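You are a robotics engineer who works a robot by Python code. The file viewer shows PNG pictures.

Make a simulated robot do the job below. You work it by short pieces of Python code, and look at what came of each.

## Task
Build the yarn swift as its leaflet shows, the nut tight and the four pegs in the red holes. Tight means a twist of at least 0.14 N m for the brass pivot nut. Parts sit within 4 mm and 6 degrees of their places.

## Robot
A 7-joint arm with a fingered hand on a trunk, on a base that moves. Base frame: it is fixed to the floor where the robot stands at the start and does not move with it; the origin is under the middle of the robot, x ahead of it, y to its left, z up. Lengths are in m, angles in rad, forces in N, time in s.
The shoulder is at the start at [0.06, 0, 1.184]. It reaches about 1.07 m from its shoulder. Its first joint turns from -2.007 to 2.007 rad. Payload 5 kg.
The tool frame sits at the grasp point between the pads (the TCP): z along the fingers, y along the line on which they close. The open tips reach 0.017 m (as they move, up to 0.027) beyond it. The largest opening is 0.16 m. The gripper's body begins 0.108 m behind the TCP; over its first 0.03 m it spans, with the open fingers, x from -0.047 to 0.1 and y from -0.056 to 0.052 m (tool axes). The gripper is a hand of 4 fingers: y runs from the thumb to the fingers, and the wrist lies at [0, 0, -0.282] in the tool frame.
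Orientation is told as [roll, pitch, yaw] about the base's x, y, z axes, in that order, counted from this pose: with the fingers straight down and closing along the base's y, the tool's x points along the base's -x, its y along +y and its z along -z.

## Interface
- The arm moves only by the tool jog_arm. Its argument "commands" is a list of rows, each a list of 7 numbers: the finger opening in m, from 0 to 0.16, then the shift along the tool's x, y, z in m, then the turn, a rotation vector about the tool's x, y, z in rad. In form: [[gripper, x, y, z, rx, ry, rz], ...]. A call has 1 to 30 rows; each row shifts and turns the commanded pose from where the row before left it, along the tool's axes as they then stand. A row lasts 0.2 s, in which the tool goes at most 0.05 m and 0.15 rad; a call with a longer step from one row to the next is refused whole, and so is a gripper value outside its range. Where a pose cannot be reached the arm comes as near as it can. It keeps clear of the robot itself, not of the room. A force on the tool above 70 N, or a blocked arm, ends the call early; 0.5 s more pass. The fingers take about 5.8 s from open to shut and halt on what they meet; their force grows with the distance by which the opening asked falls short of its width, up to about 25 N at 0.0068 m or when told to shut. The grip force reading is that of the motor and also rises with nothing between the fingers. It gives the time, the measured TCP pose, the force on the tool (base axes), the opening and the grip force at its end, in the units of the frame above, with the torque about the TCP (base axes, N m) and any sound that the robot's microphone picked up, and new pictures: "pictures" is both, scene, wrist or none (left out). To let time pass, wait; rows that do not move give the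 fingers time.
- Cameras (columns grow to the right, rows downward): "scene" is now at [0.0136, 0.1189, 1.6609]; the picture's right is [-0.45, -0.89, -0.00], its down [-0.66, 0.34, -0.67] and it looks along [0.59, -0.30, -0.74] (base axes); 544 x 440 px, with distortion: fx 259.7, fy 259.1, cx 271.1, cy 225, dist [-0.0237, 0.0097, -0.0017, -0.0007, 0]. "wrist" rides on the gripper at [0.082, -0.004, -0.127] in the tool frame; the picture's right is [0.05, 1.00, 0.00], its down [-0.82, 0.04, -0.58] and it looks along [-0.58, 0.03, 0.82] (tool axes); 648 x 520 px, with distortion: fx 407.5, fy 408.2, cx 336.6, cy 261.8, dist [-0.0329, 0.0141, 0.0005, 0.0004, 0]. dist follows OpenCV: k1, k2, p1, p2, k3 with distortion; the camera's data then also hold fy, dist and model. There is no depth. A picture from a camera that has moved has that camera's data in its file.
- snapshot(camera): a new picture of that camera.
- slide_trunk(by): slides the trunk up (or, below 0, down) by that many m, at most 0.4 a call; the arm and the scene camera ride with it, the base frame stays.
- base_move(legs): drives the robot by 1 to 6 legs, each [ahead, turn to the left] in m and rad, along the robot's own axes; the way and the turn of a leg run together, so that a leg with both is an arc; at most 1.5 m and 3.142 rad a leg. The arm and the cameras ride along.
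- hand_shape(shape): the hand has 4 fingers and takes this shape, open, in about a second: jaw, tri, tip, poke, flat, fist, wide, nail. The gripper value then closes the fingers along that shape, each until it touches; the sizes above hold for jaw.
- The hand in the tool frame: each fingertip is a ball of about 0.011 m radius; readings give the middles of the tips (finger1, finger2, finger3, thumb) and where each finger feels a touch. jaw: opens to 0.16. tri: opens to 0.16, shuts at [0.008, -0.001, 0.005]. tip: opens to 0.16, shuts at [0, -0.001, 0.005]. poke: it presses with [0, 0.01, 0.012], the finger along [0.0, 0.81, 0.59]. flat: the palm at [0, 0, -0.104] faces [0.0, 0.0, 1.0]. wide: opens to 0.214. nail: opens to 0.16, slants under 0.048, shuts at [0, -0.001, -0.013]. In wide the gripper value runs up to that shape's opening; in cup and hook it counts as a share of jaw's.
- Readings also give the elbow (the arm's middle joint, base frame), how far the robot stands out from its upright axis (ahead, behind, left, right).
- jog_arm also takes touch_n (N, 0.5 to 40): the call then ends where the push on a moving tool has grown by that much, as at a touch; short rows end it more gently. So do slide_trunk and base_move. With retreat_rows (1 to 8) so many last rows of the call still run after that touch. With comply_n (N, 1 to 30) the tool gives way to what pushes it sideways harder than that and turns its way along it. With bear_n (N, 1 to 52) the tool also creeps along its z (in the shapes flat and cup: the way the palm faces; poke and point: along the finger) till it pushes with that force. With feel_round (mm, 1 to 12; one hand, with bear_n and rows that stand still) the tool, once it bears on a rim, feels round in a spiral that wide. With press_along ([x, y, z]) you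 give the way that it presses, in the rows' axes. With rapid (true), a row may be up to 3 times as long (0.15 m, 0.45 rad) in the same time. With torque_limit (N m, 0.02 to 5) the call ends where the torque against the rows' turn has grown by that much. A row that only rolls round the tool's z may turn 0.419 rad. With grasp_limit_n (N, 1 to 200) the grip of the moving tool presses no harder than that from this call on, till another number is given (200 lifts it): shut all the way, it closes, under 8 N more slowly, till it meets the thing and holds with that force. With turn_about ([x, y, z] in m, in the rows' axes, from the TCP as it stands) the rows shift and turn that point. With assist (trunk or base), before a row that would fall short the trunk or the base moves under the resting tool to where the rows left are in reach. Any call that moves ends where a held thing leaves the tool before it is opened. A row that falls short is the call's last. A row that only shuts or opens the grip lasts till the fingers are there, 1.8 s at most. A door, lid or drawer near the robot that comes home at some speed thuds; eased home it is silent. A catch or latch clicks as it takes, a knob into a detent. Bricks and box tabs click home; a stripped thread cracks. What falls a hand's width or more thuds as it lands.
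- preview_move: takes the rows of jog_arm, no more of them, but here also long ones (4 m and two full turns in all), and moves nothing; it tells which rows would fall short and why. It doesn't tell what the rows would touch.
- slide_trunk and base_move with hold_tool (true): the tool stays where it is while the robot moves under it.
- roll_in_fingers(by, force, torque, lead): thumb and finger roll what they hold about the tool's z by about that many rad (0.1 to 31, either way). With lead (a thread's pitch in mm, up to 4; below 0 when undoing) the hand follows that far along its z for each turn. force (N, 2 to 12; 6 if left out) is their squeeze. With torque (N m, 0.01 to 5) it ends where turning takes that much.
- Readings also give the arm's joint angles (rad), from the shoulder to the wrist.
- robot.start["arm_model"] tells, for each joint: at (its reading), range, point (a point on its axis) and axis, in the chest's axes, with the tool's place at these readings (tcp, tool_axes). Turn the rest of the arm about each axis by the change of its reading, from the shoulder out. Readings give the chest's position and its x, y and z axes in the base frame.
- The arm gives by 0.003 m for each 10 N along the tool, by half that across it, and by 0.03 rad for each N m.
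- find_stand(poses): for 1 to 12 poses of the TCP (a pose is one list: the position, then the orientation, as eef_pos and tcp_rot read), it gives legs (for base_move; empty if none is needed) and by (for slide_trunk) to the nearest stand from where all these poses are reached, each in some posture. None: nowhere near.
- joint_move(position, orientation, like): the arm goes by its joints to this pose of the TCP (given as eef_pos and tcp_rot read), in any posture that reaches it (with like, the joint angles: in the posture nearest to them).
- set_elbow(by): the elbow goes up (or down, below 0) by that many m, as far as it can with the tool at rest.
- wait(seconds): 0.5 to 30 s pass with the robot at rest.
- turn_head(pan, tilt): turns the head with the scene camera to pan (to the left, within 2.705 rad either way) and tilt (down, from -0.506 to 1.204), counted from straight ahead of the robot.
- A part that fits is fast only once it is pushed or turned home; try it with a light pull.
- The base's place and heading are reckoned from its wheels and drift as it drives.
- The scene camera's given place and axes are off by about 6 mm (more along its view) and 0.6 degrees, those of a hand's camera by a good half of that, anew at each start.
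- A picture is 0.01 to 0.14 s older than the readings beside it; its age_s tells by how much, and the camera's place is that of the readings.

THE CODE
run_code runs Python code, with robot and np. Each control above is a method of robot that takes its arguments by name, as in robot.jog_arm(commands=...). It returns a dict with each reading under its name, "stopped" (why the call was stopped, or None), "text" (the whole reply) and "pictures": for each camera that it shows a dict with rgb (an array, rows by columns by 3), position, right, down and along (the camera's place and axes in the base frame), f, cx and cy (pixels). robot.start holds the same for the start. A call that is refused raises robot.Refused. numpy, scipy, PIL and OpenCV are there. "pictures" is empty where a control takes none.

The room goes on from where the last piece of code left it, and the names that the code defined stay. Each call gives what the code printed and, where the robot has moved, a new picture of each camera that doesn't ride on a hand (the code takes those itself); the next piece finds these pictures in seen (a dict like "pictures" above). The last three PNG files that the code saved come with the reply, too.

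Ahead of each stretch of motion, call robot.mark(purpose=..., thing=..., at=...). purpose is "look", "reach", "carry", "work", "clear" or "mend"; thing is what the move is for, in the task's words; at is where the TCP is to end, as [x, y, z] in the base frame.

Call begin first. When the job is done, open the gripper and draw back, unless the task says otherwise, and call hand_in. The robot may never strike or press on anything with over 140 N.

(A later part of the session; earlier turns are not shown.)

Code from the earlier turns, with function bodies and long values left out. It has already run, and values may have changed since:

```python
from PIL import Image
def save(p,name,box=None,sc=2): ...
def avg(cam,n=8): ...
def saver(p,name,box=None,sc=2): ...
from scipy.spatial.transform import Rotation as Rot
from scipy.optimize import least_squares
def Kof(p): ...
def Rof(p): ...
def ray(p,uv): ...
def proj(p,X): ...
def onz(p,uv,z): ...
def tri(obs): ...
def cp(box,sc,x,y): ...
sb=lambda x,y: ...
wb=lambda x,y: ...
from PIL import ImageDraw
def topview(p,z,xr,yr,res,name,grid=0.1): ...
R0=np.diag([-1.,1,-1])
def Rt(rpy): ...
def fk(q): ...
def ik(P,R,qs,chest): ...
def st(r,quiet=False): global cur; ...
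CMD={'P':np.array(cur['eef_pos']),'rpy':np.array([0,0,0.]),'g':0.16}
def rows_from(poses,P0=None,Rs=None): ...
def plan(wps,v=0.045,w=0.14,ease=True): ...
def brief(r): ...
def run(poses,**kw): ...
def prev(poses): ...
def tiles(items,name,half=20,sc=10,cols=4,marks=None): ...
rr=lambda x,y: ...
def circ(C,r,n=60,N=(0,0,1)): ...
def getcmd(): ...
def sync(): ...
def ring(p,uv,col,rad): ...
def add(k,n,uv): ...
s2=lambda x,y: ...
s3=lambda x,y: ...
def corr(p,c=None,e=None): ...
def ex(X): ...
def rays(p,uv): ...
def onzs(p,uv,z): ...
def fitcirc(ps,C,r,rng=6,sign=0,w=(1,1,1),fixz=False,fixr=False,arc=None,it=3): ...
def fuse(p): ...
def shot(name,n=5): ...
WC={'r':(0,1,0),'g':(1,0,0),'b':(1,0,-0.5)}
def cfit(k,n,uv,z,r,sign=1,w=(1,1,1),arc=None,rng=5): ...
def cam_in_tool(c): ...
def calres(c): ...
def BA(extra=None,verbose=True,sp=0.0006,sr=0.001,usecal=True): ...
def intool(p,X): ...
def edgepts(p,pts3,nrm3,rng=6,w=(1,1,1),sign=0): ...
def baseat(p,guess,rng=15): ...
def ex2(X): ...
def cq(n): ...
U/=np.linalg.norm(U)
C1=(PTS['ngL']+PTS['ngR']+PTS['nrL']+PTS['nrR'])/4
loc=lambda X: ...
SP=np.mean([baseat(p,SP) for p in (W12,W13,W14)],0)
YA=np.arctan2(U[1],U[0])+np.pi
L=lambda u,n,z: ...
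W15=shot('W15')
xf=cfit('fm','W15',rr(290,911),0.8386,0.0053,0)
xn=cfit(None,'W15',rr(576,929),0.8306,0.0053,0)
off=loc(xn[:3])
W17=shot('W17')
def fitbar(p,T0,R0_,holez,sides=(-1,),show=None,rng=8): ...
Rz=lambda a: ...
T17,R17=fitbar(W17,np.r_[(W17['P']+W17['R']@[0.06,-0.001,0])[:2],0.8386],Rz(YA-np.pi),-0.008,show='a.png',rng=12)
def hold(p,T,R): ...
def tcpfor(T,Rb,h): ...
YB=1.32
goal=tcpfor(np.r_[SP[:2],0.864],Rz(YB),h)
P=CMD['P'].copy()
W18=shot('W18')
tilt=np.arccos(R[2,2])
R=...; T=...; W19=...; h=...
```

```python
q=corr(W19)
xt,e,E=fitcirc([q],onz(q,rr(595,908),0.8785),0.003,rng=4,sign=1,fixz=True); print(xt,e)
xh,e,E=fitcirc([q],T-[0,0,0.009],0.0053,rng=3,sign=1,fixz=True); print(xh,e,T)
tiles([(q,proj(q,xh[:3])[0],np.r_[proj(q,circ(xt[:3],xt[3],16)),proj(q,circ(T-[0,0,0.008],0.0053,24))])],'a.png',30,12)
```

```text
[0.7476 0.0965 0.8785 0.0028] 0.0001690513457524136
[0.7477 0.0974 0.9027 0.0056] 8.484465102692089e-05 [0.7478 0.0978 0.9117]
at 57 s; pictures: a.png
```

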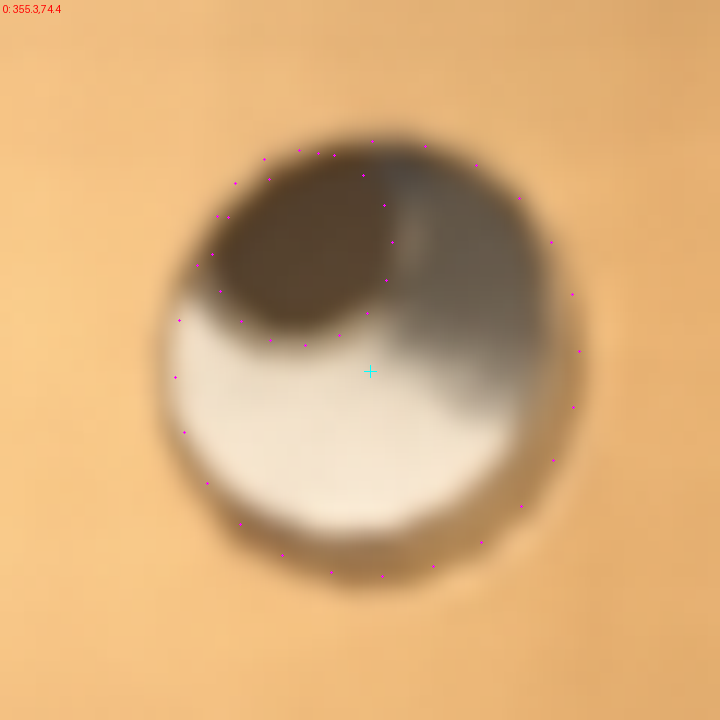

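```python
P=CMD['P']+[-0.0003,-0.0007,0]
run([np.r_[P[:2],z,CMD['rpy'],0.018] for z in np.arange(0.907,0.858,-0.004)],touch_n=3.5)
W20=shot('W20'); T,R=fitbar(W20,W20['P']+W20['R']@h[0],W20['R']@h[1],-0.008,show='a.png',rng=10)
```

```text
t 59.5 stop: stopped in row 10: the force on the tool changed by as much as was asked; the commanded pose now lies on the row's line, as far along as the tool got P [0.7305, 0.0385, 0.8768] rot [0.047, 0.006, -1.782] F [1.9, 2.7, -0.9] M [-0.03, 0.04, 0.0] open 0.0286 gf 25.0 q [0.182, 0.754, 0.325, 1.763, -0.578, 0.742, 0.38]
   fingertips: [[0.0299, 0.0255, 0.0059], [0.0001, 0.0237, 0.0063], [-0.0299, 0.0231, 0.0065], [-0.0003, -0.0244, 0.0035]]
   touch: [[0.031, 0.0175, 0.0058], [0.0002, 0.0161, 0.0059], [-0.0303, 0.0143, 0.0049], [-0.0002, -0.0137, 0.0032]]
   joints allow a turn about the tool's z of: [4.189, -3.665]
   chest position: [0.1029, 0.0009, 1.1824]
   stopped in row 10: the force on the tool changed by as much as was asked; the commanded pose now lies on the row's line, as far along as the tool got
   err [-0.      0.0017  0.0178] [ 0.0042  0.0019 -0.0017]
W20 TCP by camera [0.7324 0.0358 0.8757] minus cmd [ 0.0018 -0.001  -0.002 ] [ 0.0044  0.0028 -0.0011]
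bar [0.7479 0.0972 0.8772] rpy [ 0.008  -0.0015  1.3178] in tool [ 0.0622  0.0035 -0.0004] res 0.22
at 59 s; pictures: scene, a.png
```

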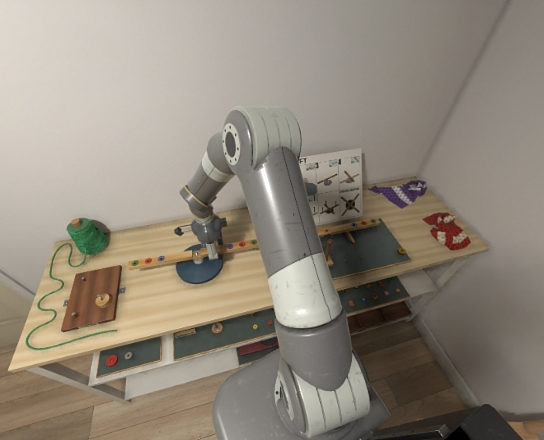

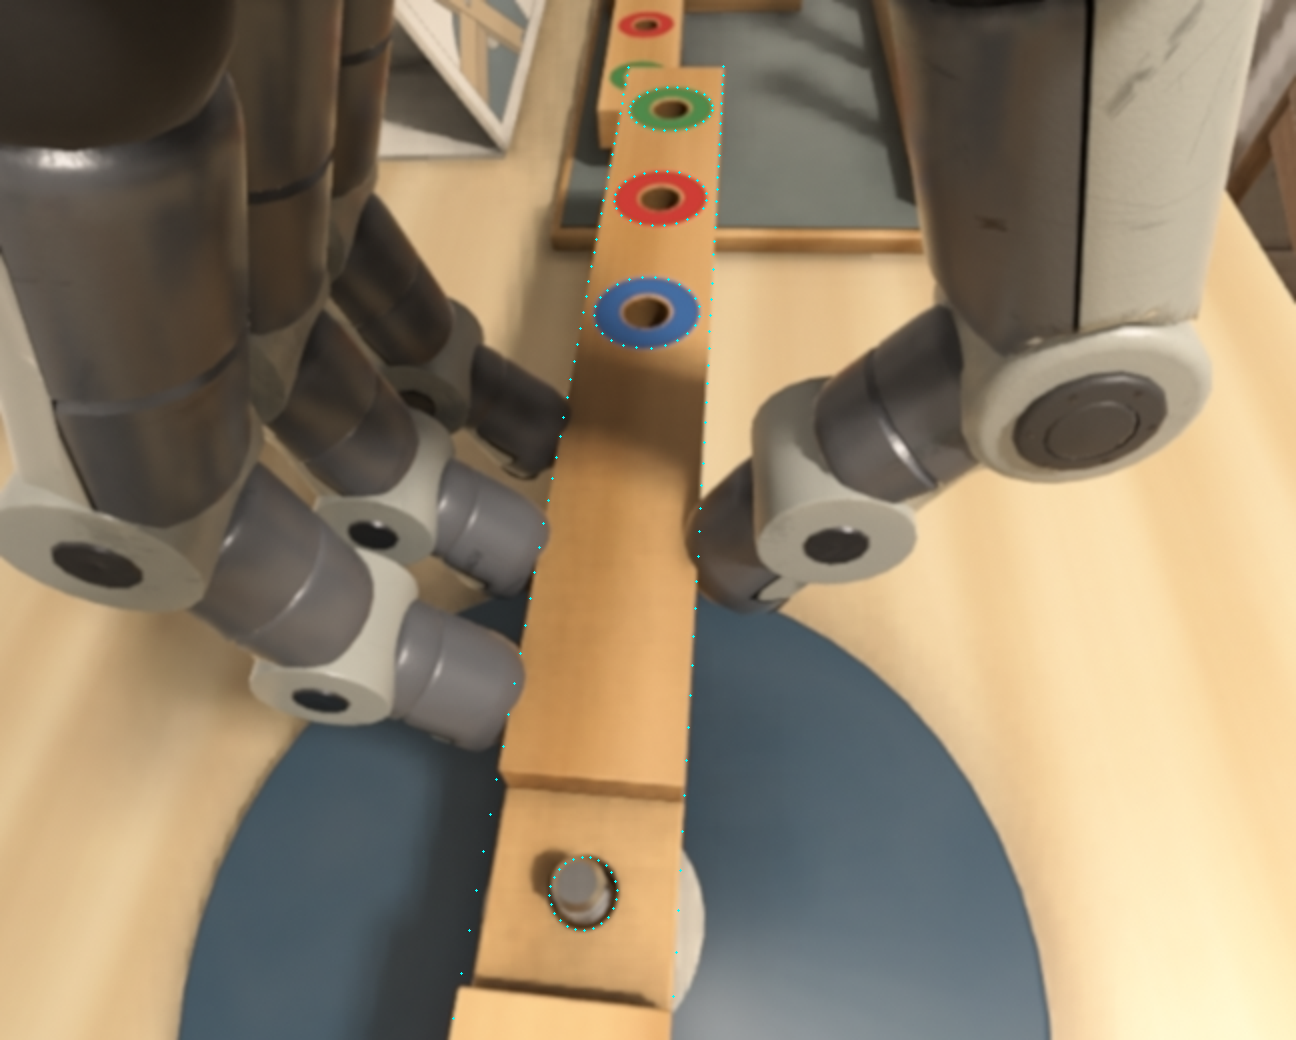

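```python
P=CMD['P']+[0.0003,0.0005,0]
run([np.r_[P[:2],z,CMD['rpy'],0.018] for z in np.arange(0.8765,0.858,-0.003)],touch_n=4)
W21=shot('W21'); T,R=fitbar(W21,W21['P']+W21['R']@h[0],W21['R']@h[1],-0.008,show='a.png',rng=10)
```

```text
t 61.6 stop: stopped in row 7: the force on the tool changed by as much as was asked; the commanded pose now lies on the row's line, as far along as the tool got P [0.7337, 0.038, 0.8626] rot [0.049, 0.006, -1.781] F [-0.9, 0.3, 0.9] M [-0.02, 0.04, 0.01] open 0.0286 gf 24.9 q [0.173, 0.782, 0.312, 1.756, -0.578, 0.716, 0.393]
   fingertips: [[0.0299, 0.0255, 0.0059], [0.0001, 0.0237, 0.0063], [-0.0299, 0.0231, 0.0065], [-0.0003, -0.0244, 0.0035]]
   touch: [[0.0309, 0.0166, 0.0064], [-0.0003, 0.0167, 0.006], [-0.0305, 0.0145, 0.0047], [-0.0006, -0.0145, 0.0029]]
   joints allow a turn about the tool's z of: [4.014, -3.665]
   chest position: [0.1025, 0.0006, 1.1824]
   stopped in row 7: the force on the tool changed by as much as was asked; the commanded pose now lies on the row's line, as far along as the tool got
   err [0.0029 0.0007 0.0041] [ 0.0037 -0.0002 -0.0009]
W21 TCP by camera [0.7313 0.0372 0.8623] minus cmd [0.     0.0001 0.0002] [ 0.0029 -0.0003  0.0009]
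bar [0.7485 0.0944 0.8599] rpy [-0.0026 -0.0001  1.3228] in tool [0.0589 0.0037 0.003 ] res 0.27
at 62 s; pictures: scene, a.png
```

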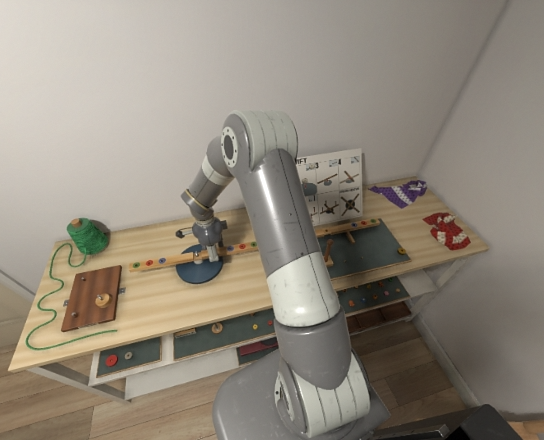

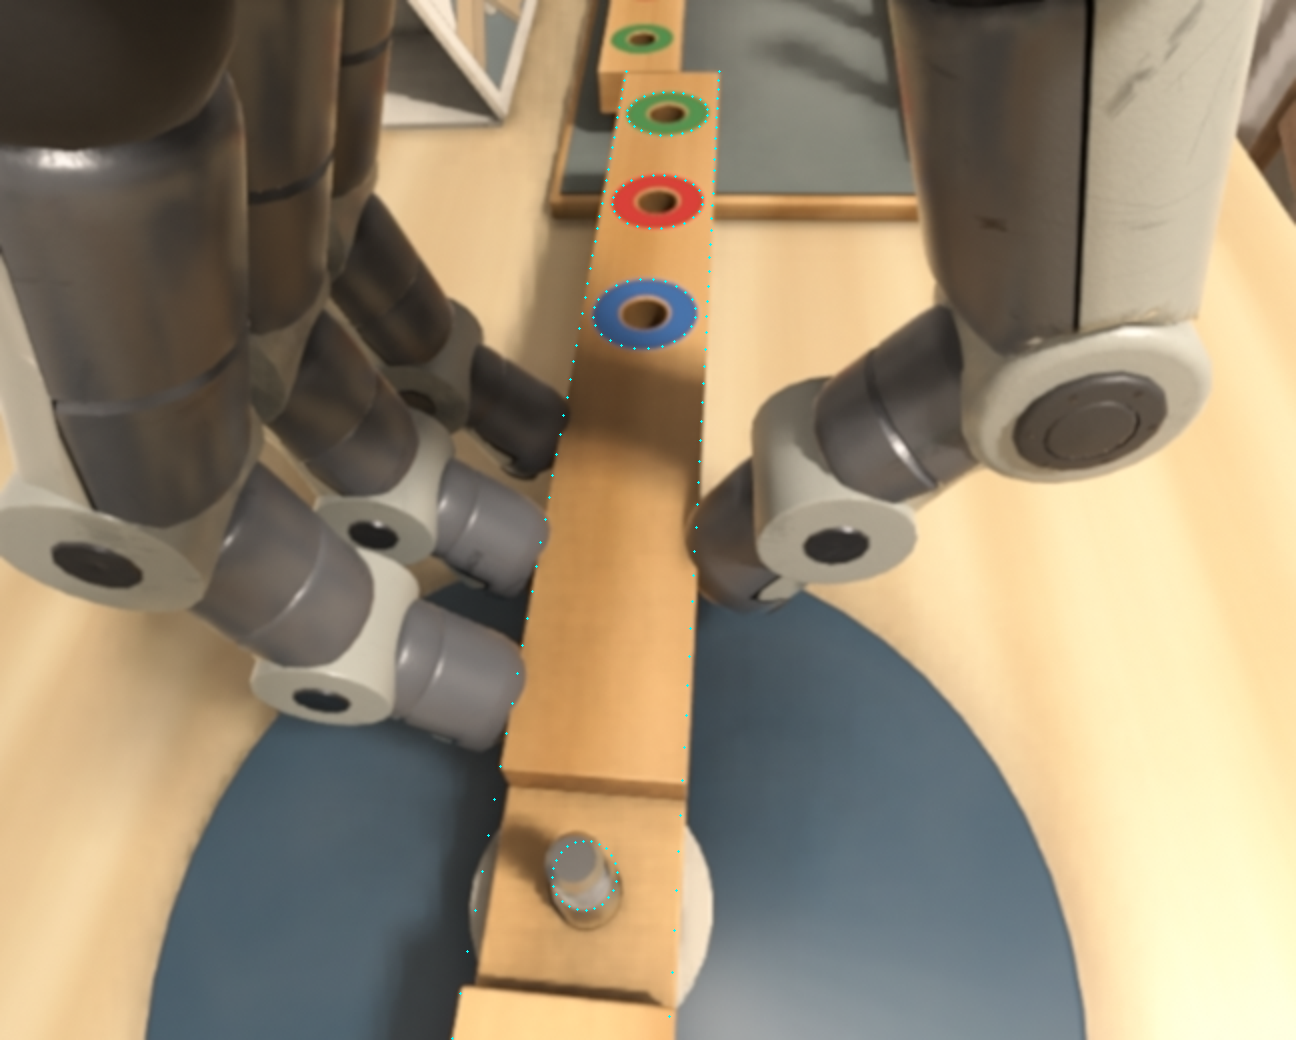

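```python
o,d=ray(cq('S2'),cp((255,140),9,958,74)); t=(-0.21-loc(o)[0])/(d@U); TL=loc(o+t*d); print('leaflet top',TL,'lean',np.degrees(np.arctan2(TL[1]-0.122,TL[2]-0.803)))
assert (TL[1]-0.122)/(TL[2]-0.803)>0.3
P=CMD['P'].copy(); e=CMD['rpy'].copy()
robot.mark(purpose='clear',thing='lower arm',at=[float(P[0]),float(P[1]),0.91])
run([np.r_[P,e,0.046]]); W22=shot('W22'); save(W22,'b.png',None,1)
robot.mark(purpose='reach',thing='upper arm',at=[float(a) for a in L(-0.06,0.055,0.839)])
ps=plan([np.r_[P+[0,0,0.035],e,0.046],np.r_[L(0.36,0.045,0.945),0.04,0,YA,0.046],np.r_[L(0.04,0.052,0.935),0.04,0,YA,0.046],np.r_[L(-0.059,0.055,0.875),0.04,0,YA,0.044]]); prev(ps)
run(ps); W23=shot('W23'); T2,R2=fitbar(W23,L(0.002,0.054,0.8386),Rz(YA-np.pi),0,show='a.png'); print(loc(T2))
```

```text
leaflet top [-0.21    0.2752  1.0609] lean 30.71080877683828
t 62.8 stop: None P [0.7312, 0.037, 0.8624] rot [0.046, 0.001, -1.78] F [0.1, -0.4, 0.1] M [-0.02, -0.01, 0.0] open 0.0458 gf 0.0 q [0.164, 0.784, 0.307, 1.751, -0.583, 0.723, 0.396]
   mean force: [-0.04, 0.06, 0.27]
   fingertips: [[0.0295, 0.0327, 0.0059], [-0.0002, 0.0333, 0.0052], [-0.0307, 0.0333, 0.0067], [0.0, -0.0353, 0.0038]]
   joints allow a turn about the tool's z of: [4.014, -3.665]
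   chest position: [0.1025, 0.0006, 1.1824]
   err [-0.0001 -0.0001  0.0004] [-0.0003  0.0039  0.0003]
W22 TCP by camera [0.7319 0.0365 0.8605] minus cmd [ 0.0006 -0.0007 -0.0015] [-0.002   0.0062  0.0006]
16 every row is in reach
fingertips at the last pose, as now bent (base frame): [[0.667, -0.455, 0.87], [0.66, -0.484, 0.87], [0.653, -0.514, 0.87], [0.594, -0.469, 0.869]]
t 66.5 stop: None P [0.627, -0.4786, 0.8783] rot [0.04, 0.003, -1.789] F [0.5, 0.3, 0.2] M [-0.03, -0.02, 0.03] open 0.0434 gf 0.0 q [0.986, 0.948, 0.284, 1.347, -0.538, 0.998, -0.688]
   fingertips: [[0.0301, 0.033, 0.0073], [0.0003, 0.0323, 0.0061], [-0.0294, 0.0332, 0.0063], [0.0, -0.0353, 0.0038]]
   joints allow a turn about the tool's z of: [4.887, -2.618]
   chest position: [0.1025, 0.0005, 1.1824]
   err [-0.0007 -0.0018  0.0033] [ 0.0029 -0.0007  0.0081]
W23 TCP by camera [ 0.6265 -0.4794  0.8773] minus cmd [-0.0012 -0.0026  0.0023] [0.0036 0.0004 0.0032]
bar [ 0.6395 -0.4171  0.8401] rpy [-0.0051 -0.0027  1.3457] in tool [ 0.0631 -0.0026  0.0378] res 0.22
[0.0019 0.0531 0.8401]
at 66 s; pictures: scene, b.png, a.png
```

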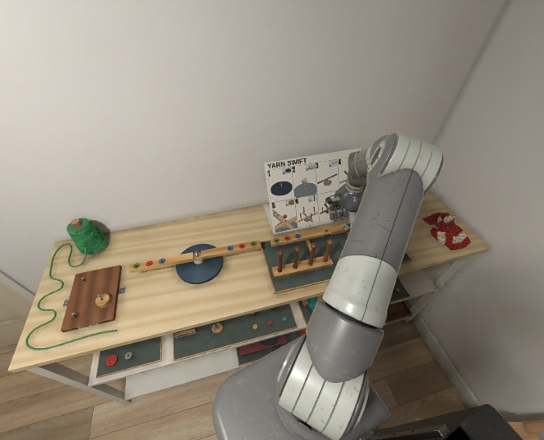

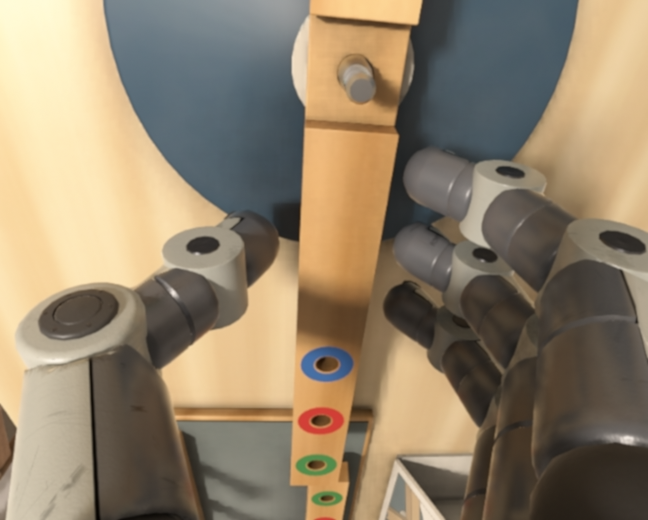

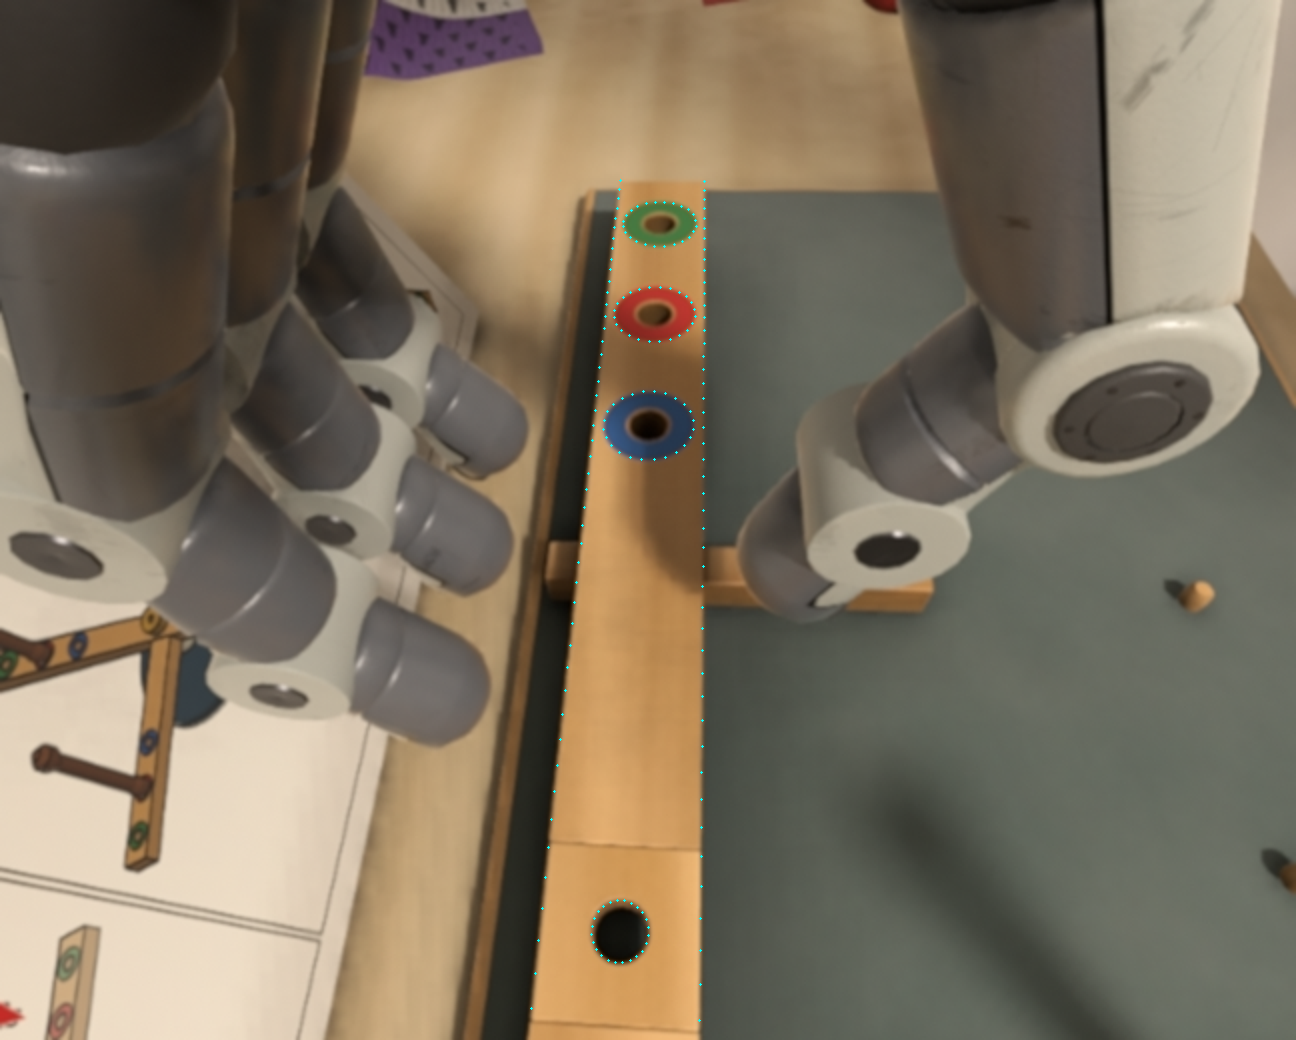

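```python
sync(); print(CMD)
G=L(-0.059,0.0535,0.8388)
run(plan([np.r_[G,0.04,0,YA,0.042]],v=0.016))
run([np.r_[G,0.04,0,YA,0.018]]); W24=shot('W24')
T,R=fitbar(W24,T2,R2,0,rng=10); h=hold(W24,T,R)
YC=1.322-np.pi/2; goal=tcpfor(np.r_[SP[:2],0.863],Rz(YC),h)
robot.mark(purpose='carry',thing='upper arm',at=[float(a) for a in goal[:3]])
run([np.r_[G+[0,0,z],CMD['rpy'],0.018] for z in (0.003,0.01,0.022,0.036,0.045)]); W25=shot('W25')
T,R=fitbar(W25,W25['P']+W25['R']@h[0],W25['R']@h[1],0,show='a.png',rng=14); h=hold(W25,T,R)
```

```text
{'P': array([ 0.6277, -0.4773,  0.8745]), 'rpy': array([0.04  , 0.    , 4.4863]), 'g': np.float64(0.044)}
t 68.0 stop: None P [0.6288, -0.476, 0.8394] rot [0.04, 0.003, -1.791] F [0.5, -0.4, -0.4] M [-0.02, 0.03, 0.02] open 0.0427 gf 0.0 q [0.976, 1.007, 0.269, 1.344, -0.529, 0.929, -0.656]
   fingertips: [[0.0299, 0.032, 0.0058], [0.0003, 0.0323, 0.0061], [-0.0301, 0.0323, 0.0055], [0.0006, -0.0338, 0.0036]]
   joints allow a turn about the tool's z of: [4.712, -2.618]
   chest position: [0.1026, 0.0004, 1.1824]
   err [0.0025 0.0005 0.0006] [ 0.0029 -0.0007  0.0061]
t 69.1 stop: None P [0.6274, -0.4771, 0.8377] rot [0.041, 0.002, -1.791] F [3.5, -1.4, 0.3] M [-0.03, -0.07, 0.03] open 0.0285 gf 25.2 q [0.977, 1.007, 0.271, 1.344, -0.529, 0.923, -0.658]
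   mean force: [1.76, -0.66, 0.24]
   fingertips: [[0.0299, 0.0243, 0.0061], [0.0, 0.0243, 0.0061], [-0.0297, 0.0245, 0.0066], [-0.0001, -0.0227, 0.003]]
   touch: [[0.0297, 0.0154, 0.0043], [0.0002, 0.0159, 0.005], [-0.0289, 0.0194, 0.011], [0.0002, -0.0138, 0.0026]]
   joints allow a turn about the tool's z of: [4.712, -2.618]
   chest position: [0.103, -0.0005, 1.1826]
   err [ 0.0011 -0.0006 -0.0011] [ 0.0017 -0.0014  0.0061]
W24 TCP by camera [ 0.6278 -0.477   0.838 ] minus cmd [ 0.0015 -0.0006 -0.0008] [ 0.0009 -0.0032  0.0047]
bar [ 0.6421 -0.4173  0.8401] rpy [ 0.0312 -0.0027  1.363 ] in tool [ 0.0615  0.0012 -0.0021] res 0.24
t 70.5 stop: None P [0.6274, -0.4756, 0.8849] rot [0.042, 0.002, -1.794] F [0.5, -0.2, -2.8] M [-0.1, 0.01, -0.01] open 0.0275 gf 24.6 q [0.993, 0.932, 0.297, 1.365, -0.552, 0.993, -0.672]
   fingertips: [[0.0293, 0.0228, 0.0062], [0.0, 0.0243, 0.0061], [-0.0301, 0.0239, 0.0056], [-0.0004, -0.0242, 0.0034]]
   touch: [[0.0301, 0.0145, 0.0056], [0.0006, 0.0154, 0.0047], [-0.0299, 0.0158, 0.0068], [0.0001, -0.015, 0.0041]]
   joints allow a turn about the tool's z of: [4.887, -2.618]
   chest position: [0.1024, 0.0005, 1.1829]
   err [0.0011 0.0009 0.0011] [ 0.0015 -0.0024  0.0031]
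W25 TCP by camera [ 0.6263 -0.4758  0.8832] minus cmd [ 0.0001  0.0006 -0.0006] [0.0007 0.0004 0.0025]
bar [ 0.6409 -0.416   0.8839] rpy [0.0132 0.0238 1.3534] in tool [0.0614 0.0005 0.0002] res 0.19
at 71 s; pictures: scene, a.png
```

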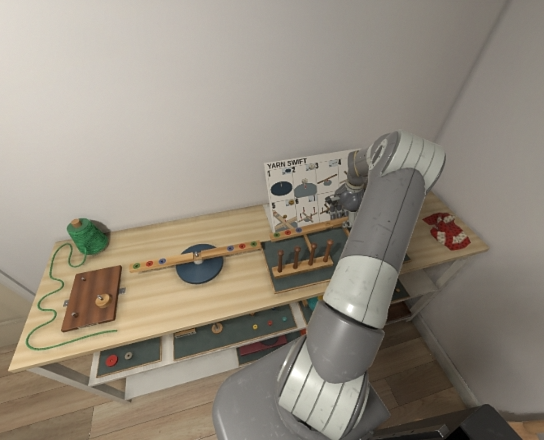

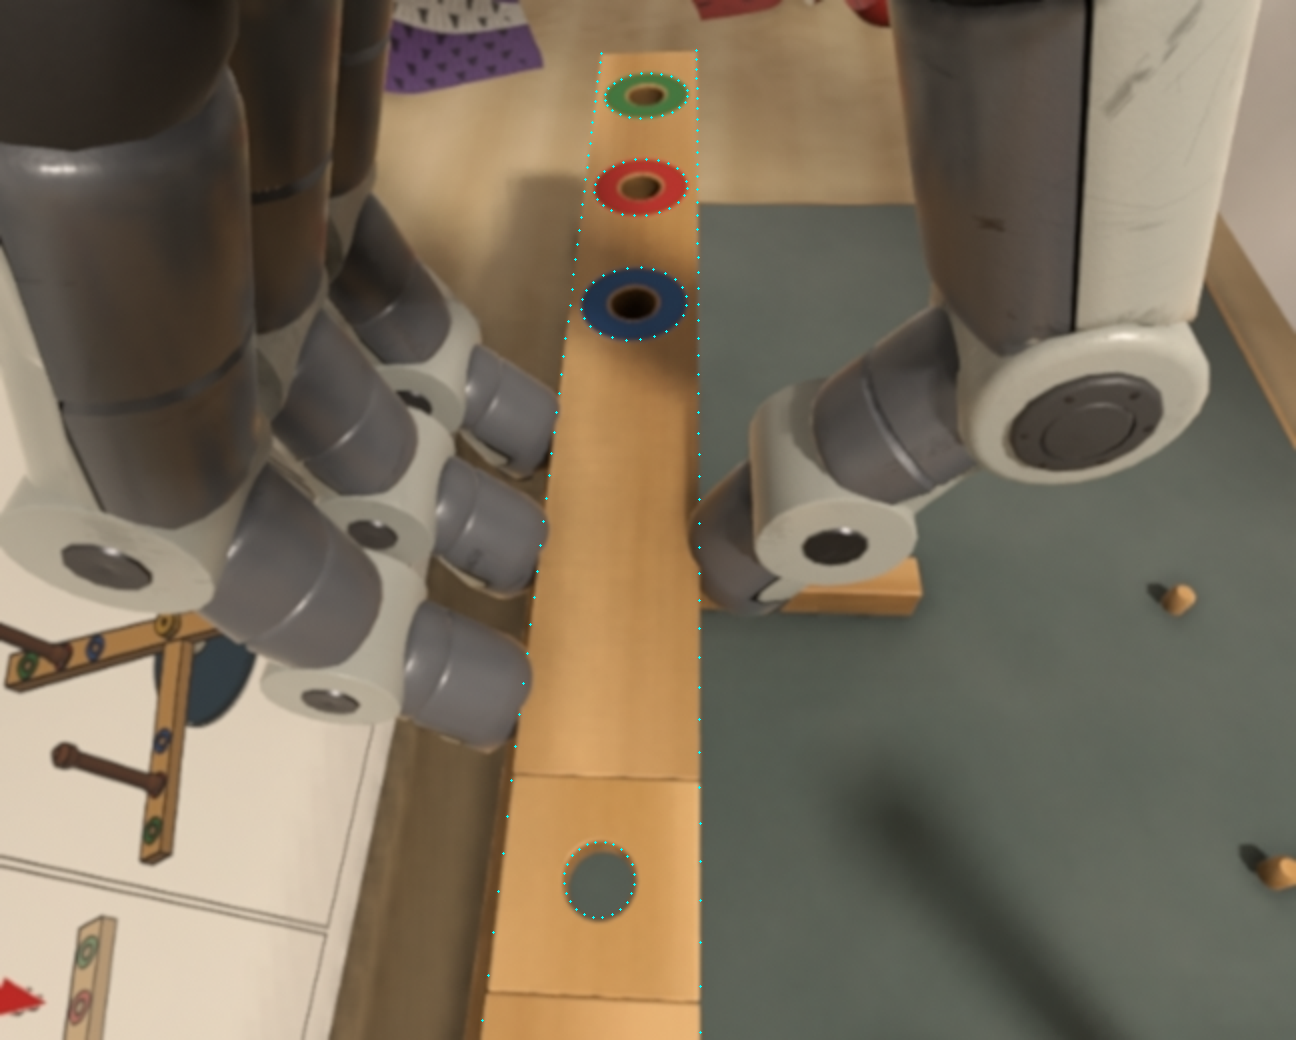

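```python
Rb=lambda y:Rot.from_euler('xyz',[0,-0.003,y]).as_matrix()
wp=[np.r_[tcpfor(L(u,n,z),Rb(y),h),0.018] for u,n,z,y in ((0.05,0.048,0.985,1.34),(0.2,0.035,1.005,0.95),(0.42,0.033,0.99,0.15),(0.515,0.04,0.945,YC+0.04))]+[np.r_[tcpfor(np.r_[SP[:2],0.906],Rb(YC),h),0.018]]
ps=plan(wp,v=0.035,w=0.11); prev(ps)
for v in ps:
    R_=Rt(v[3:6]); c=v[:3]+R_@h[0]; a=R_@h[1][:,0]; print(loc(c+0.24*a),loc(c-0.24*a))
assert max(loc(v[:3]+Rt(v[3:6])@(h[0]+0.24*h[1][:,0]))[1] for v in ps)<0.29
run(ps); W26=shot('W26'); T,R=fitbar(W26,W26['P']+W26['R']@h[0],W26['R']@h[1],0,show='a.png',rng=14); h=hold(W26,T,R)
```

```text
23 every row is in reach
fingertips at the last pose, as now bent (base frame): [[0.711, 0.084, 0.901], [0.682, 0.09, 0.9], [0.653, 0.098, 0.899], [0.694, 0.137, 0.901]]
[0.2449 0.0526 0.8918] [-0.235   0.0554  0.902 ]
[0.2513 0.0525 0.9183] [-0.2286  0.0549  0.9249]
[0.2635 0.0519 0.9521] [-0.2165  0.0531  0.9543]
[0.2827 0.05   0.9811] [-0.1973  0.0489  0.9799]
[0.3128 0.0529 0.9925] [-0.1669  0.0361  0.9911]
[0.3431 0.0678 0.9984] [-0.134   0.0153  0.9969]
[0.3712 0.0867 1.0023] [-0.0993 -0.008   1.0008]
[0.3967 0.1066 1.0047] [-0.0629 -0.0319  1.0033]
[0.4197 0.1257 1.0057] [-0.0249 -0.0553  1.0043]
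[0.4404 0.1442 1.0055] [ 0.0147 -0.0776  1.004 ]
[0.4581 0.1639 1.0047] [ 0.0564 -0.099   1.0033]
[0.4727 0.1837 1.0034] [ 0.1002 -0.1191  1.002 ]
[0.4842 0.2026 1.0017] [ 0.1455 -0.1376  1.0003]
[0.4929 0.2197 0.9995] [ 0.1917 -0.154   0.9981]
[0.4995 0.2348 0.9969] [ 0.2391 -0.1685  0.9955]
[0.5045 0.2474 0.9939] [ 0.2878 -0.1809  0.9924]
[0.5087 0.2573 0.9902] [ 0.3379 -0.1913  0.9888]
[0.512  0.2657 0.9839] [ 0.388  -0.198   0.9825]
[0.5146 0.2726 0.9742] [ 0.4373 -0.2011  0.9727]
[0.5171 0.2775 0.96  ] [ 0.4838 -0.2013  0.9586]
[0.5201 0.2807 0.9369] [ 0.519  -0.1993  0.9354]
[0.5214 0.2819 0.9165] [ 0.5297 -0.198   0.915 ]
[0.522  0.2825 0.9067] [ 0.5328 -0.1974  0.9053]
t 75.6 stop: None P [0.6879, 0.1125, 0.905] rot [0.05, 0.031, 2.886] F [0.4, -0.2, -2.1] M [-0.01, 0.1, 0.01] open 0.0271 gf 25.3 q [-0.145, 0.641, 0.124, 1.834, -0.419, 0.789, 2.033]
   fingertips: [[0.0293, 0.0228, 0.0062], [-0.0003, 0.0231, 0.006], [-0.0301, 0.0239, 0.0056], [-0.0004, -0.0242, 0.0034]]
   touch: [[0.0304, 0.0151, 0.0061], [0.0002, 0.0151, 0.0041], [-0.0294, 0.0159, 0.0064], [0.0003, -0.0147, 0.0033]]
   joints allow a turn about the tool's z of: [2.618, -5.411]
   chest position: [0.1017, 0.0005, 1.1823]
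   err [-0.0001 -0.0009  0.0005] [ 0.003  -0.0037 -0.0009]
W26 TCP by camera [0.6877 0.1122 0.9051] minus cmd [-0.0003 -0.0011  0.0007] [ 0.0022 -0.0043 -0.0002]
bar [0.747  0.0967 0.9072] rpy [-0.003  -0.0164 -0.2466] in tool [ 0.0613  0.0002 -0.0002] res 0.19
at 76 s; pictures: scene, a.png
```

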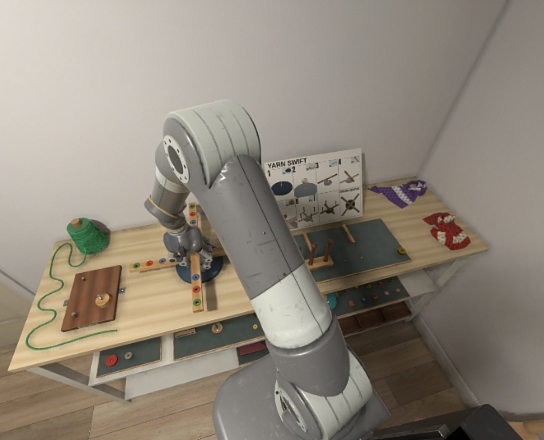

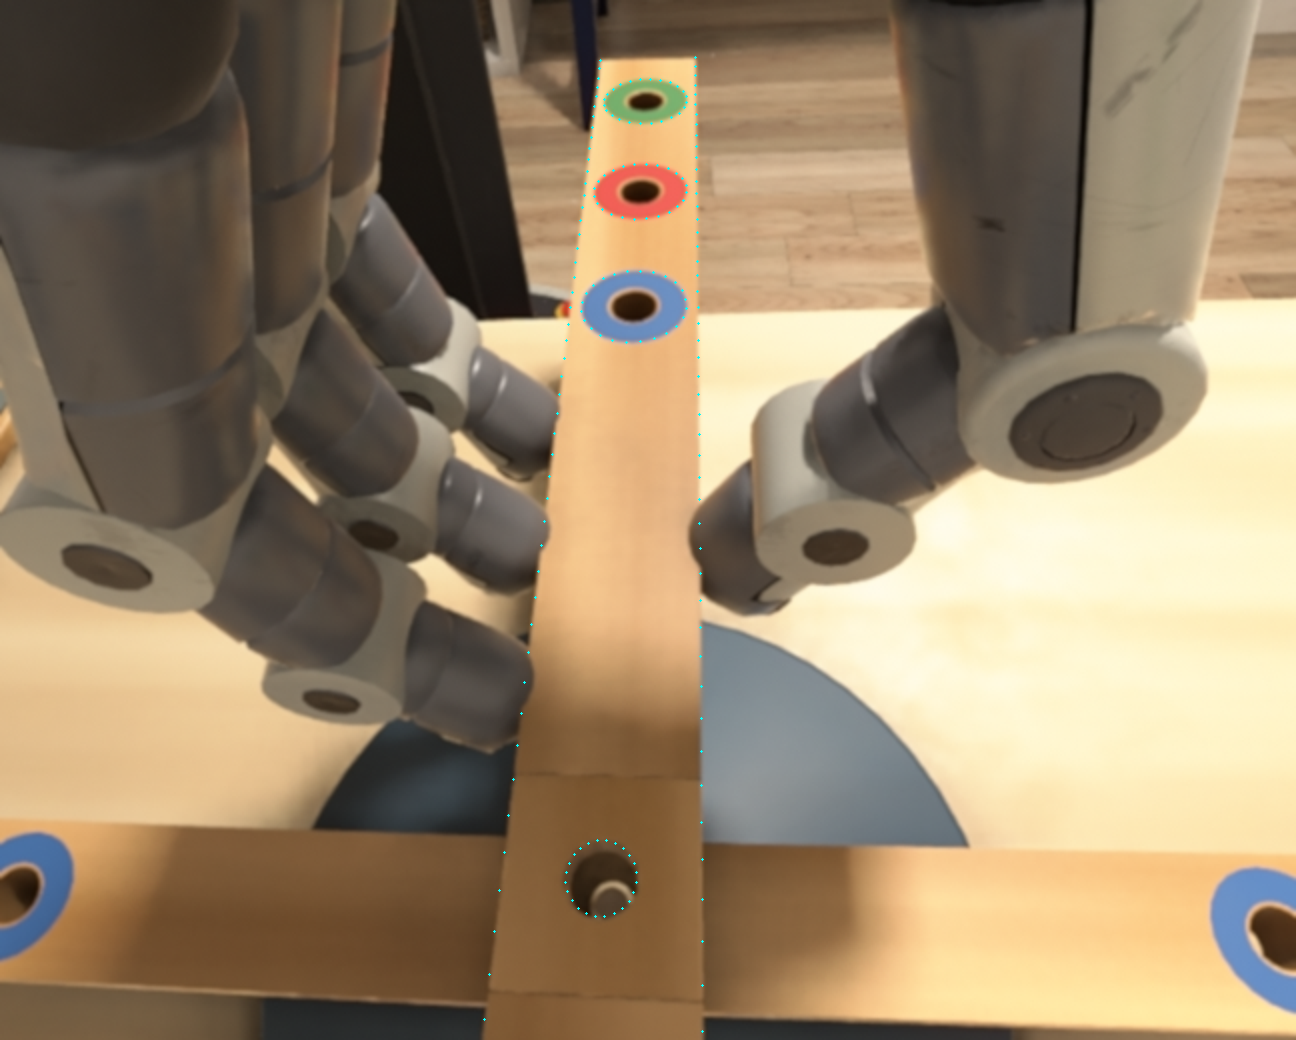

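```python
def lowerdir(p,z=0.8625,y0=1.322):
    q=corr(p); a=np.array([np.cos(y0),np.sin(y0),0]); b=np.array([a[1],-a[0],0]); out=[]
    for s in (-1,1):
        xs=np.r_[np.linspace(-0.11,-0.03,30),np.linspace(0.03,0.11,30)]; P=np.r_[SP[:2],z]+np.outer(xs,a)+s*0.015*b
        e=edgepts(q,P,np.tile(s*b,(60,1)),10,(1,0,0),0); X=onzs(q,e,z)-np.r_[SP[:2],z]
        so=least_squares(lambda c:X@b-c[0]-c[1]*(X@a),[s*0.015,0],loss='cauchy',f_scale=0.0002); out.append(so.x)
    out=np.array(out); print('edges',out.ravel(),'yaw',y0-out[:,1].mean(),'offset',out[:,0].mean()); return y0-out[:,1].mean(),out[:,0].mean()*b
yl,ol=lowerdir(W26)
q=corr(W26); xt,e,E=fitcirc([q],onz(q,rr(611,902),0.8785),0.003,rng=3,sign=1,fixz=True); print(xt,e,T)
tiles([(q,proj(q,T)[0],np.r_[proj(q,circ(xt[:3],xt[3],16)),proj(q,circ(T,0.0053,24))])],'a.png',30,12)
```

```text
edges [-0.0146 -0.0104  0.0161 -0.0094] yaw 1.3319171610298057 offset 0.0007420562717591651
[0.7465 0.0965 0.8785 0.0027] 0.0001406671684376173 [0.747  0.0967 0.9072]
at 76 s; pictures: a.png
```

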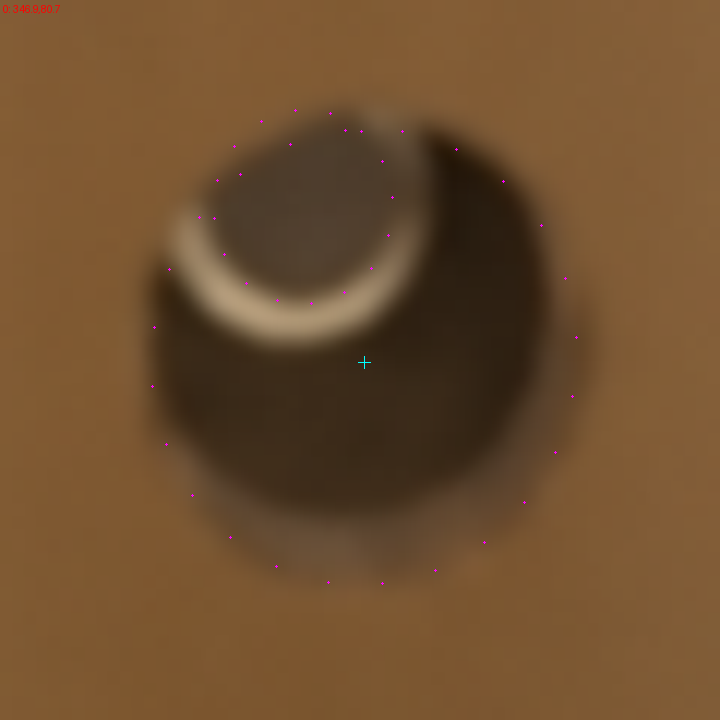

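```python
def shifted(T,R,Tg,Rg):
    D=Rg@R.T; e=Rot.from_matrix(D@Rt(CMD['rpy'])@R0).as_euler('xyz'); e[2]+=2*np.pi*np.round((CMD['rpy'][2]-e[2])/2/np.pi); return np.r_[Tg+D@(CMD['P']-T),e]
g=shifted(T,R,np.r_[T[0]-0.0001,T[1]-0.0002,0.875],Rb(yl-np.pi/2)); print(g)
r=run([np.r_[g[:2],g[2]+dz,g[3:],0.018] for dz in np.arange(0.028,-0.001,-0.004)],touch_n=4)
W27=shot('W27'); T=W27['P']+W27['R']@h[0]; R=W27['R']@h[1]; print(T,Rot.from_matrix(R).as_euler('xyz')); yl,ol=lowerdir(W27)
dy=yl-np.pi/2-Rot.from_matrix(R).as_euler('xyz')[2]; print('dy',dy)
if not r['stopped'] and abs(dy)<0.008:
    g=shifted(T,R,T,Rz(dy)@R)
    r=run([np.r_[g[:2],g[2]-dz,g[3:],0.018] for dz in np.arange(0.001,0.018,0.002)],touch_n=4.5)
W28=shot('W28'); print(W28['P']+W28['R']@h[0]); saver(W28,'a.png',None,2)
```

```text
[0.6877 0.1127 0.8731 0.0509 0.0147 2.8947]
t 77.7 stop: None P [0.6886, 0.1139, 0.8755] rot [0.049, 0.018, 2.894] F [-0.9, -0.9, -0.8] M [0.03, 0.11, 0.02] open 0.0271 gf 25.2 q [-0.147, 0.705, 0.117, 1.82, -0.407, 0.742, 2.037]
   fingertips: [[0.0293, 0.0228, 0.0062], [-0.0003, 0.0231, 0.006], [-0.0301, 0.0239, 0.0056], [-0.0004, -0.0242, 0.0034]]
   touch: [[0.0308, 0.0147, 0.0067], [0.0002, 0.015, 0.0046], [-0.0306, 0.0159, 0.0062], [0.0001, -0.015, 0.0042]]
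   joints allow a turn about the tool's z of: [2.443, -5.411]
   chest position: [0.1016, 0.0006, 1.1823]
   err [0.0009 0.0012 0.0024] [ 0.001  -0.0036 -0.0007]
W27 TCP by camera [0.688  0.1133 0.8732] minus cmd [0.0002 0.0006 0.0001] [ 0.0024 -0.0038  0.0005]
[0.7476 0.0984 0.8757] [-0.0009 -0.003  -0.2384]
edges [-0.0148 -0.0102  0.0162 -0.0099] yaw 1.33204566906495 offset 0.0007026151593863576
dy -0.00038891462476178806
t 79.6 stop: stopped in row 7: the force on the tool changed by as much as was asked; the commanded pose now lies on the row's line, as far along as the tool got P [0.688, 0.1147, 0.8685] rot [0.047, 0.024, 2.894] F [-0.9, -0.1, 1.5] M [0.03, -0.02, -0.04] open 0.027 gf 24.9 q [-0.15, 0.712, 0.112, 1.827, -0.401, 0.716, 2.047]
   fingertips: [[0.0293, 0.0228, 0.0062], [-0.0003, 0.0231, 0.006], [-0.0297, 0.0237, 0.0069], [-0.0004, -0.0242, 0.0034]]
   touch: [[0.0296, 0.0148, 0.005], [0.0, 0.0147, 0.0053], [-0.0298, 0.0157, 0.0059], [-0.0001, -0.0156, 0.0036]]
   joints allow a turn about the tool's z of: [2.443, -5.411]
   chest position: [0.1015, 0.0006, 1.1823]
   stopped in row 7: the force on the tool changed by as much as was asked; the commanded pose now lies on the row's line, as far along as the tool got
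   err [0.0003 0.002  0.0124] [ 0.0015 -0.0099 -0.0003]
W28 TCP by camera [0.6879 0.1127 0.8675] minus cmd [ 0.0001 -0.0004  0.0016] [ 0.0031 -0.0106  0.0007]
[0.7473 0.0985 0.8697]
at 80 s; pictures: scene, a.png
```

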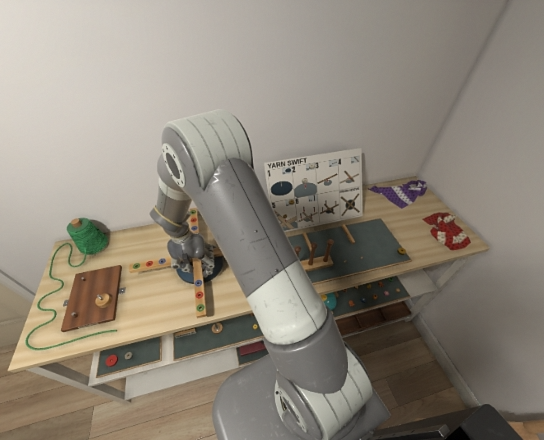

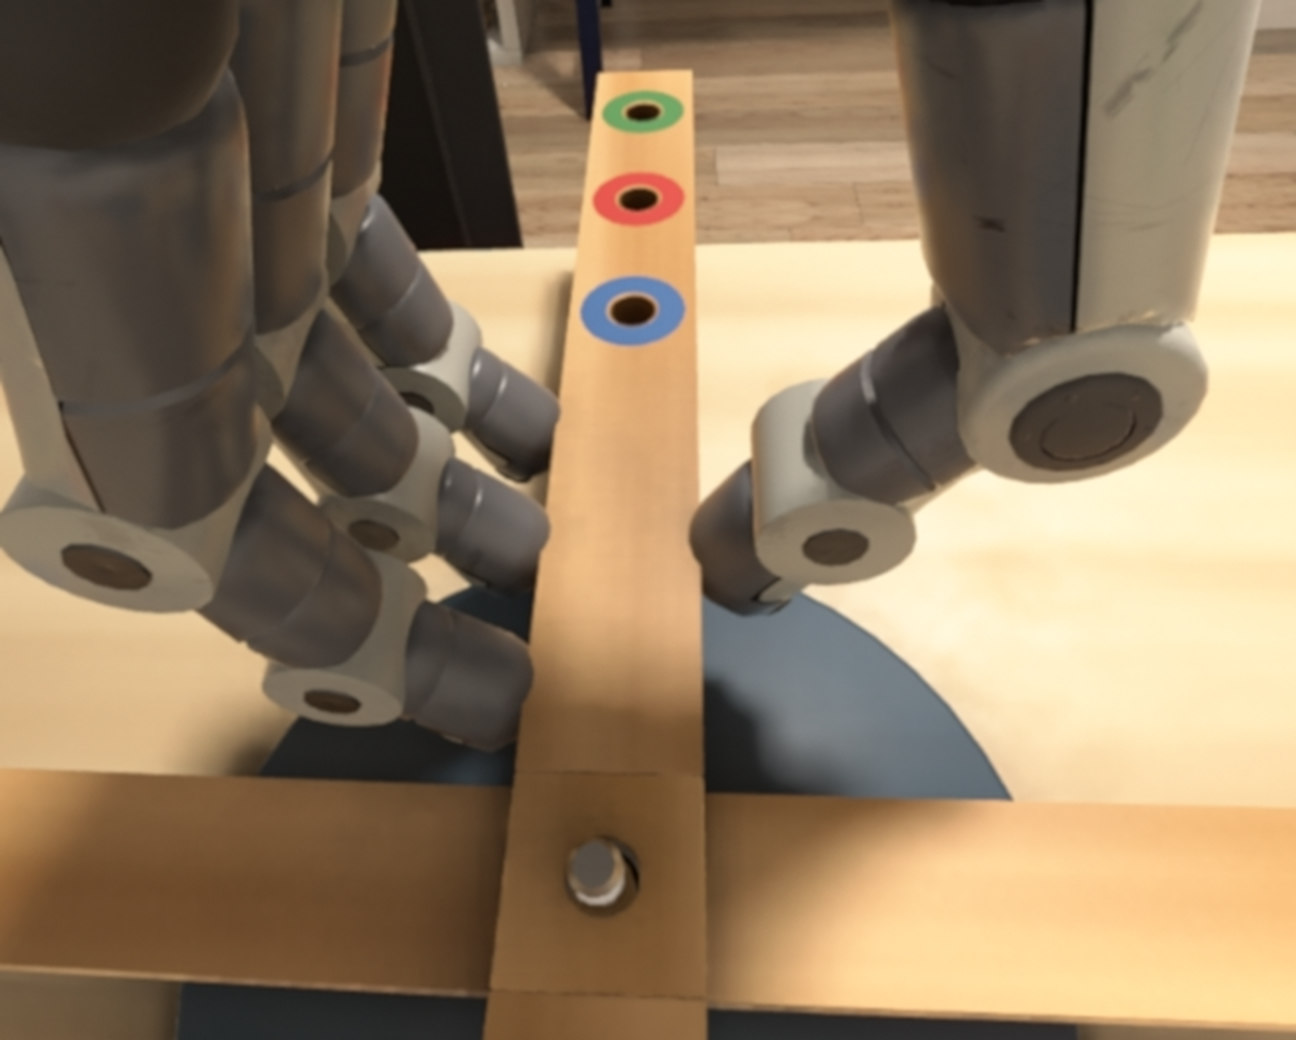

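```python
q=corr(W28)
xt,e,E=fitcirc([q],onz(q,rr(595,866),0.879),0.003,rng=3,sign=0,fixz=True); print(xt,e)
xh,e,E=fitcirc([q],onz(q,rr(603,876),0.8705),0.0053,rng=3,sign=1,w=(1,0,-0.5),fixz=True); print(xh,e)
T,R=fitbar(W28,W28['P']+W28['R']@h[0],Rot.from_rotvec(W28['R'][:,1]*0.015).as_matrix()@W28['R']@h[1],0,rng=6); lowerdir(W28)
tiles([(q,proj(q,xh[:3])[0],np.r_[proj(q,circ(xt[:3],xt[3],16)),proj(q,circ(xh[:3],xh[3],24))])],'a.png',30,12)
save(W28,'b.png',(270,0,430,160),7)
```

```text
[0.747  0.0981 0.879  0.0031] 4.851552415534657e-05
[0.7472 0.0987 0.8705 0.0058] 7.853440707177462e-05
bar [0.7468 0.0991 0.8704] rpy [ 0.0059 -0.0293 -0.2318] in tool [ 0.0606 -0.0002 -0.001 ] res 0.17
edges [-0.015  -0.0131  0.0158 -0.0136] yaw 1.335317636368689 offset 0.0004256727301682568
at 80 s; pictures: a.png, b.png
```

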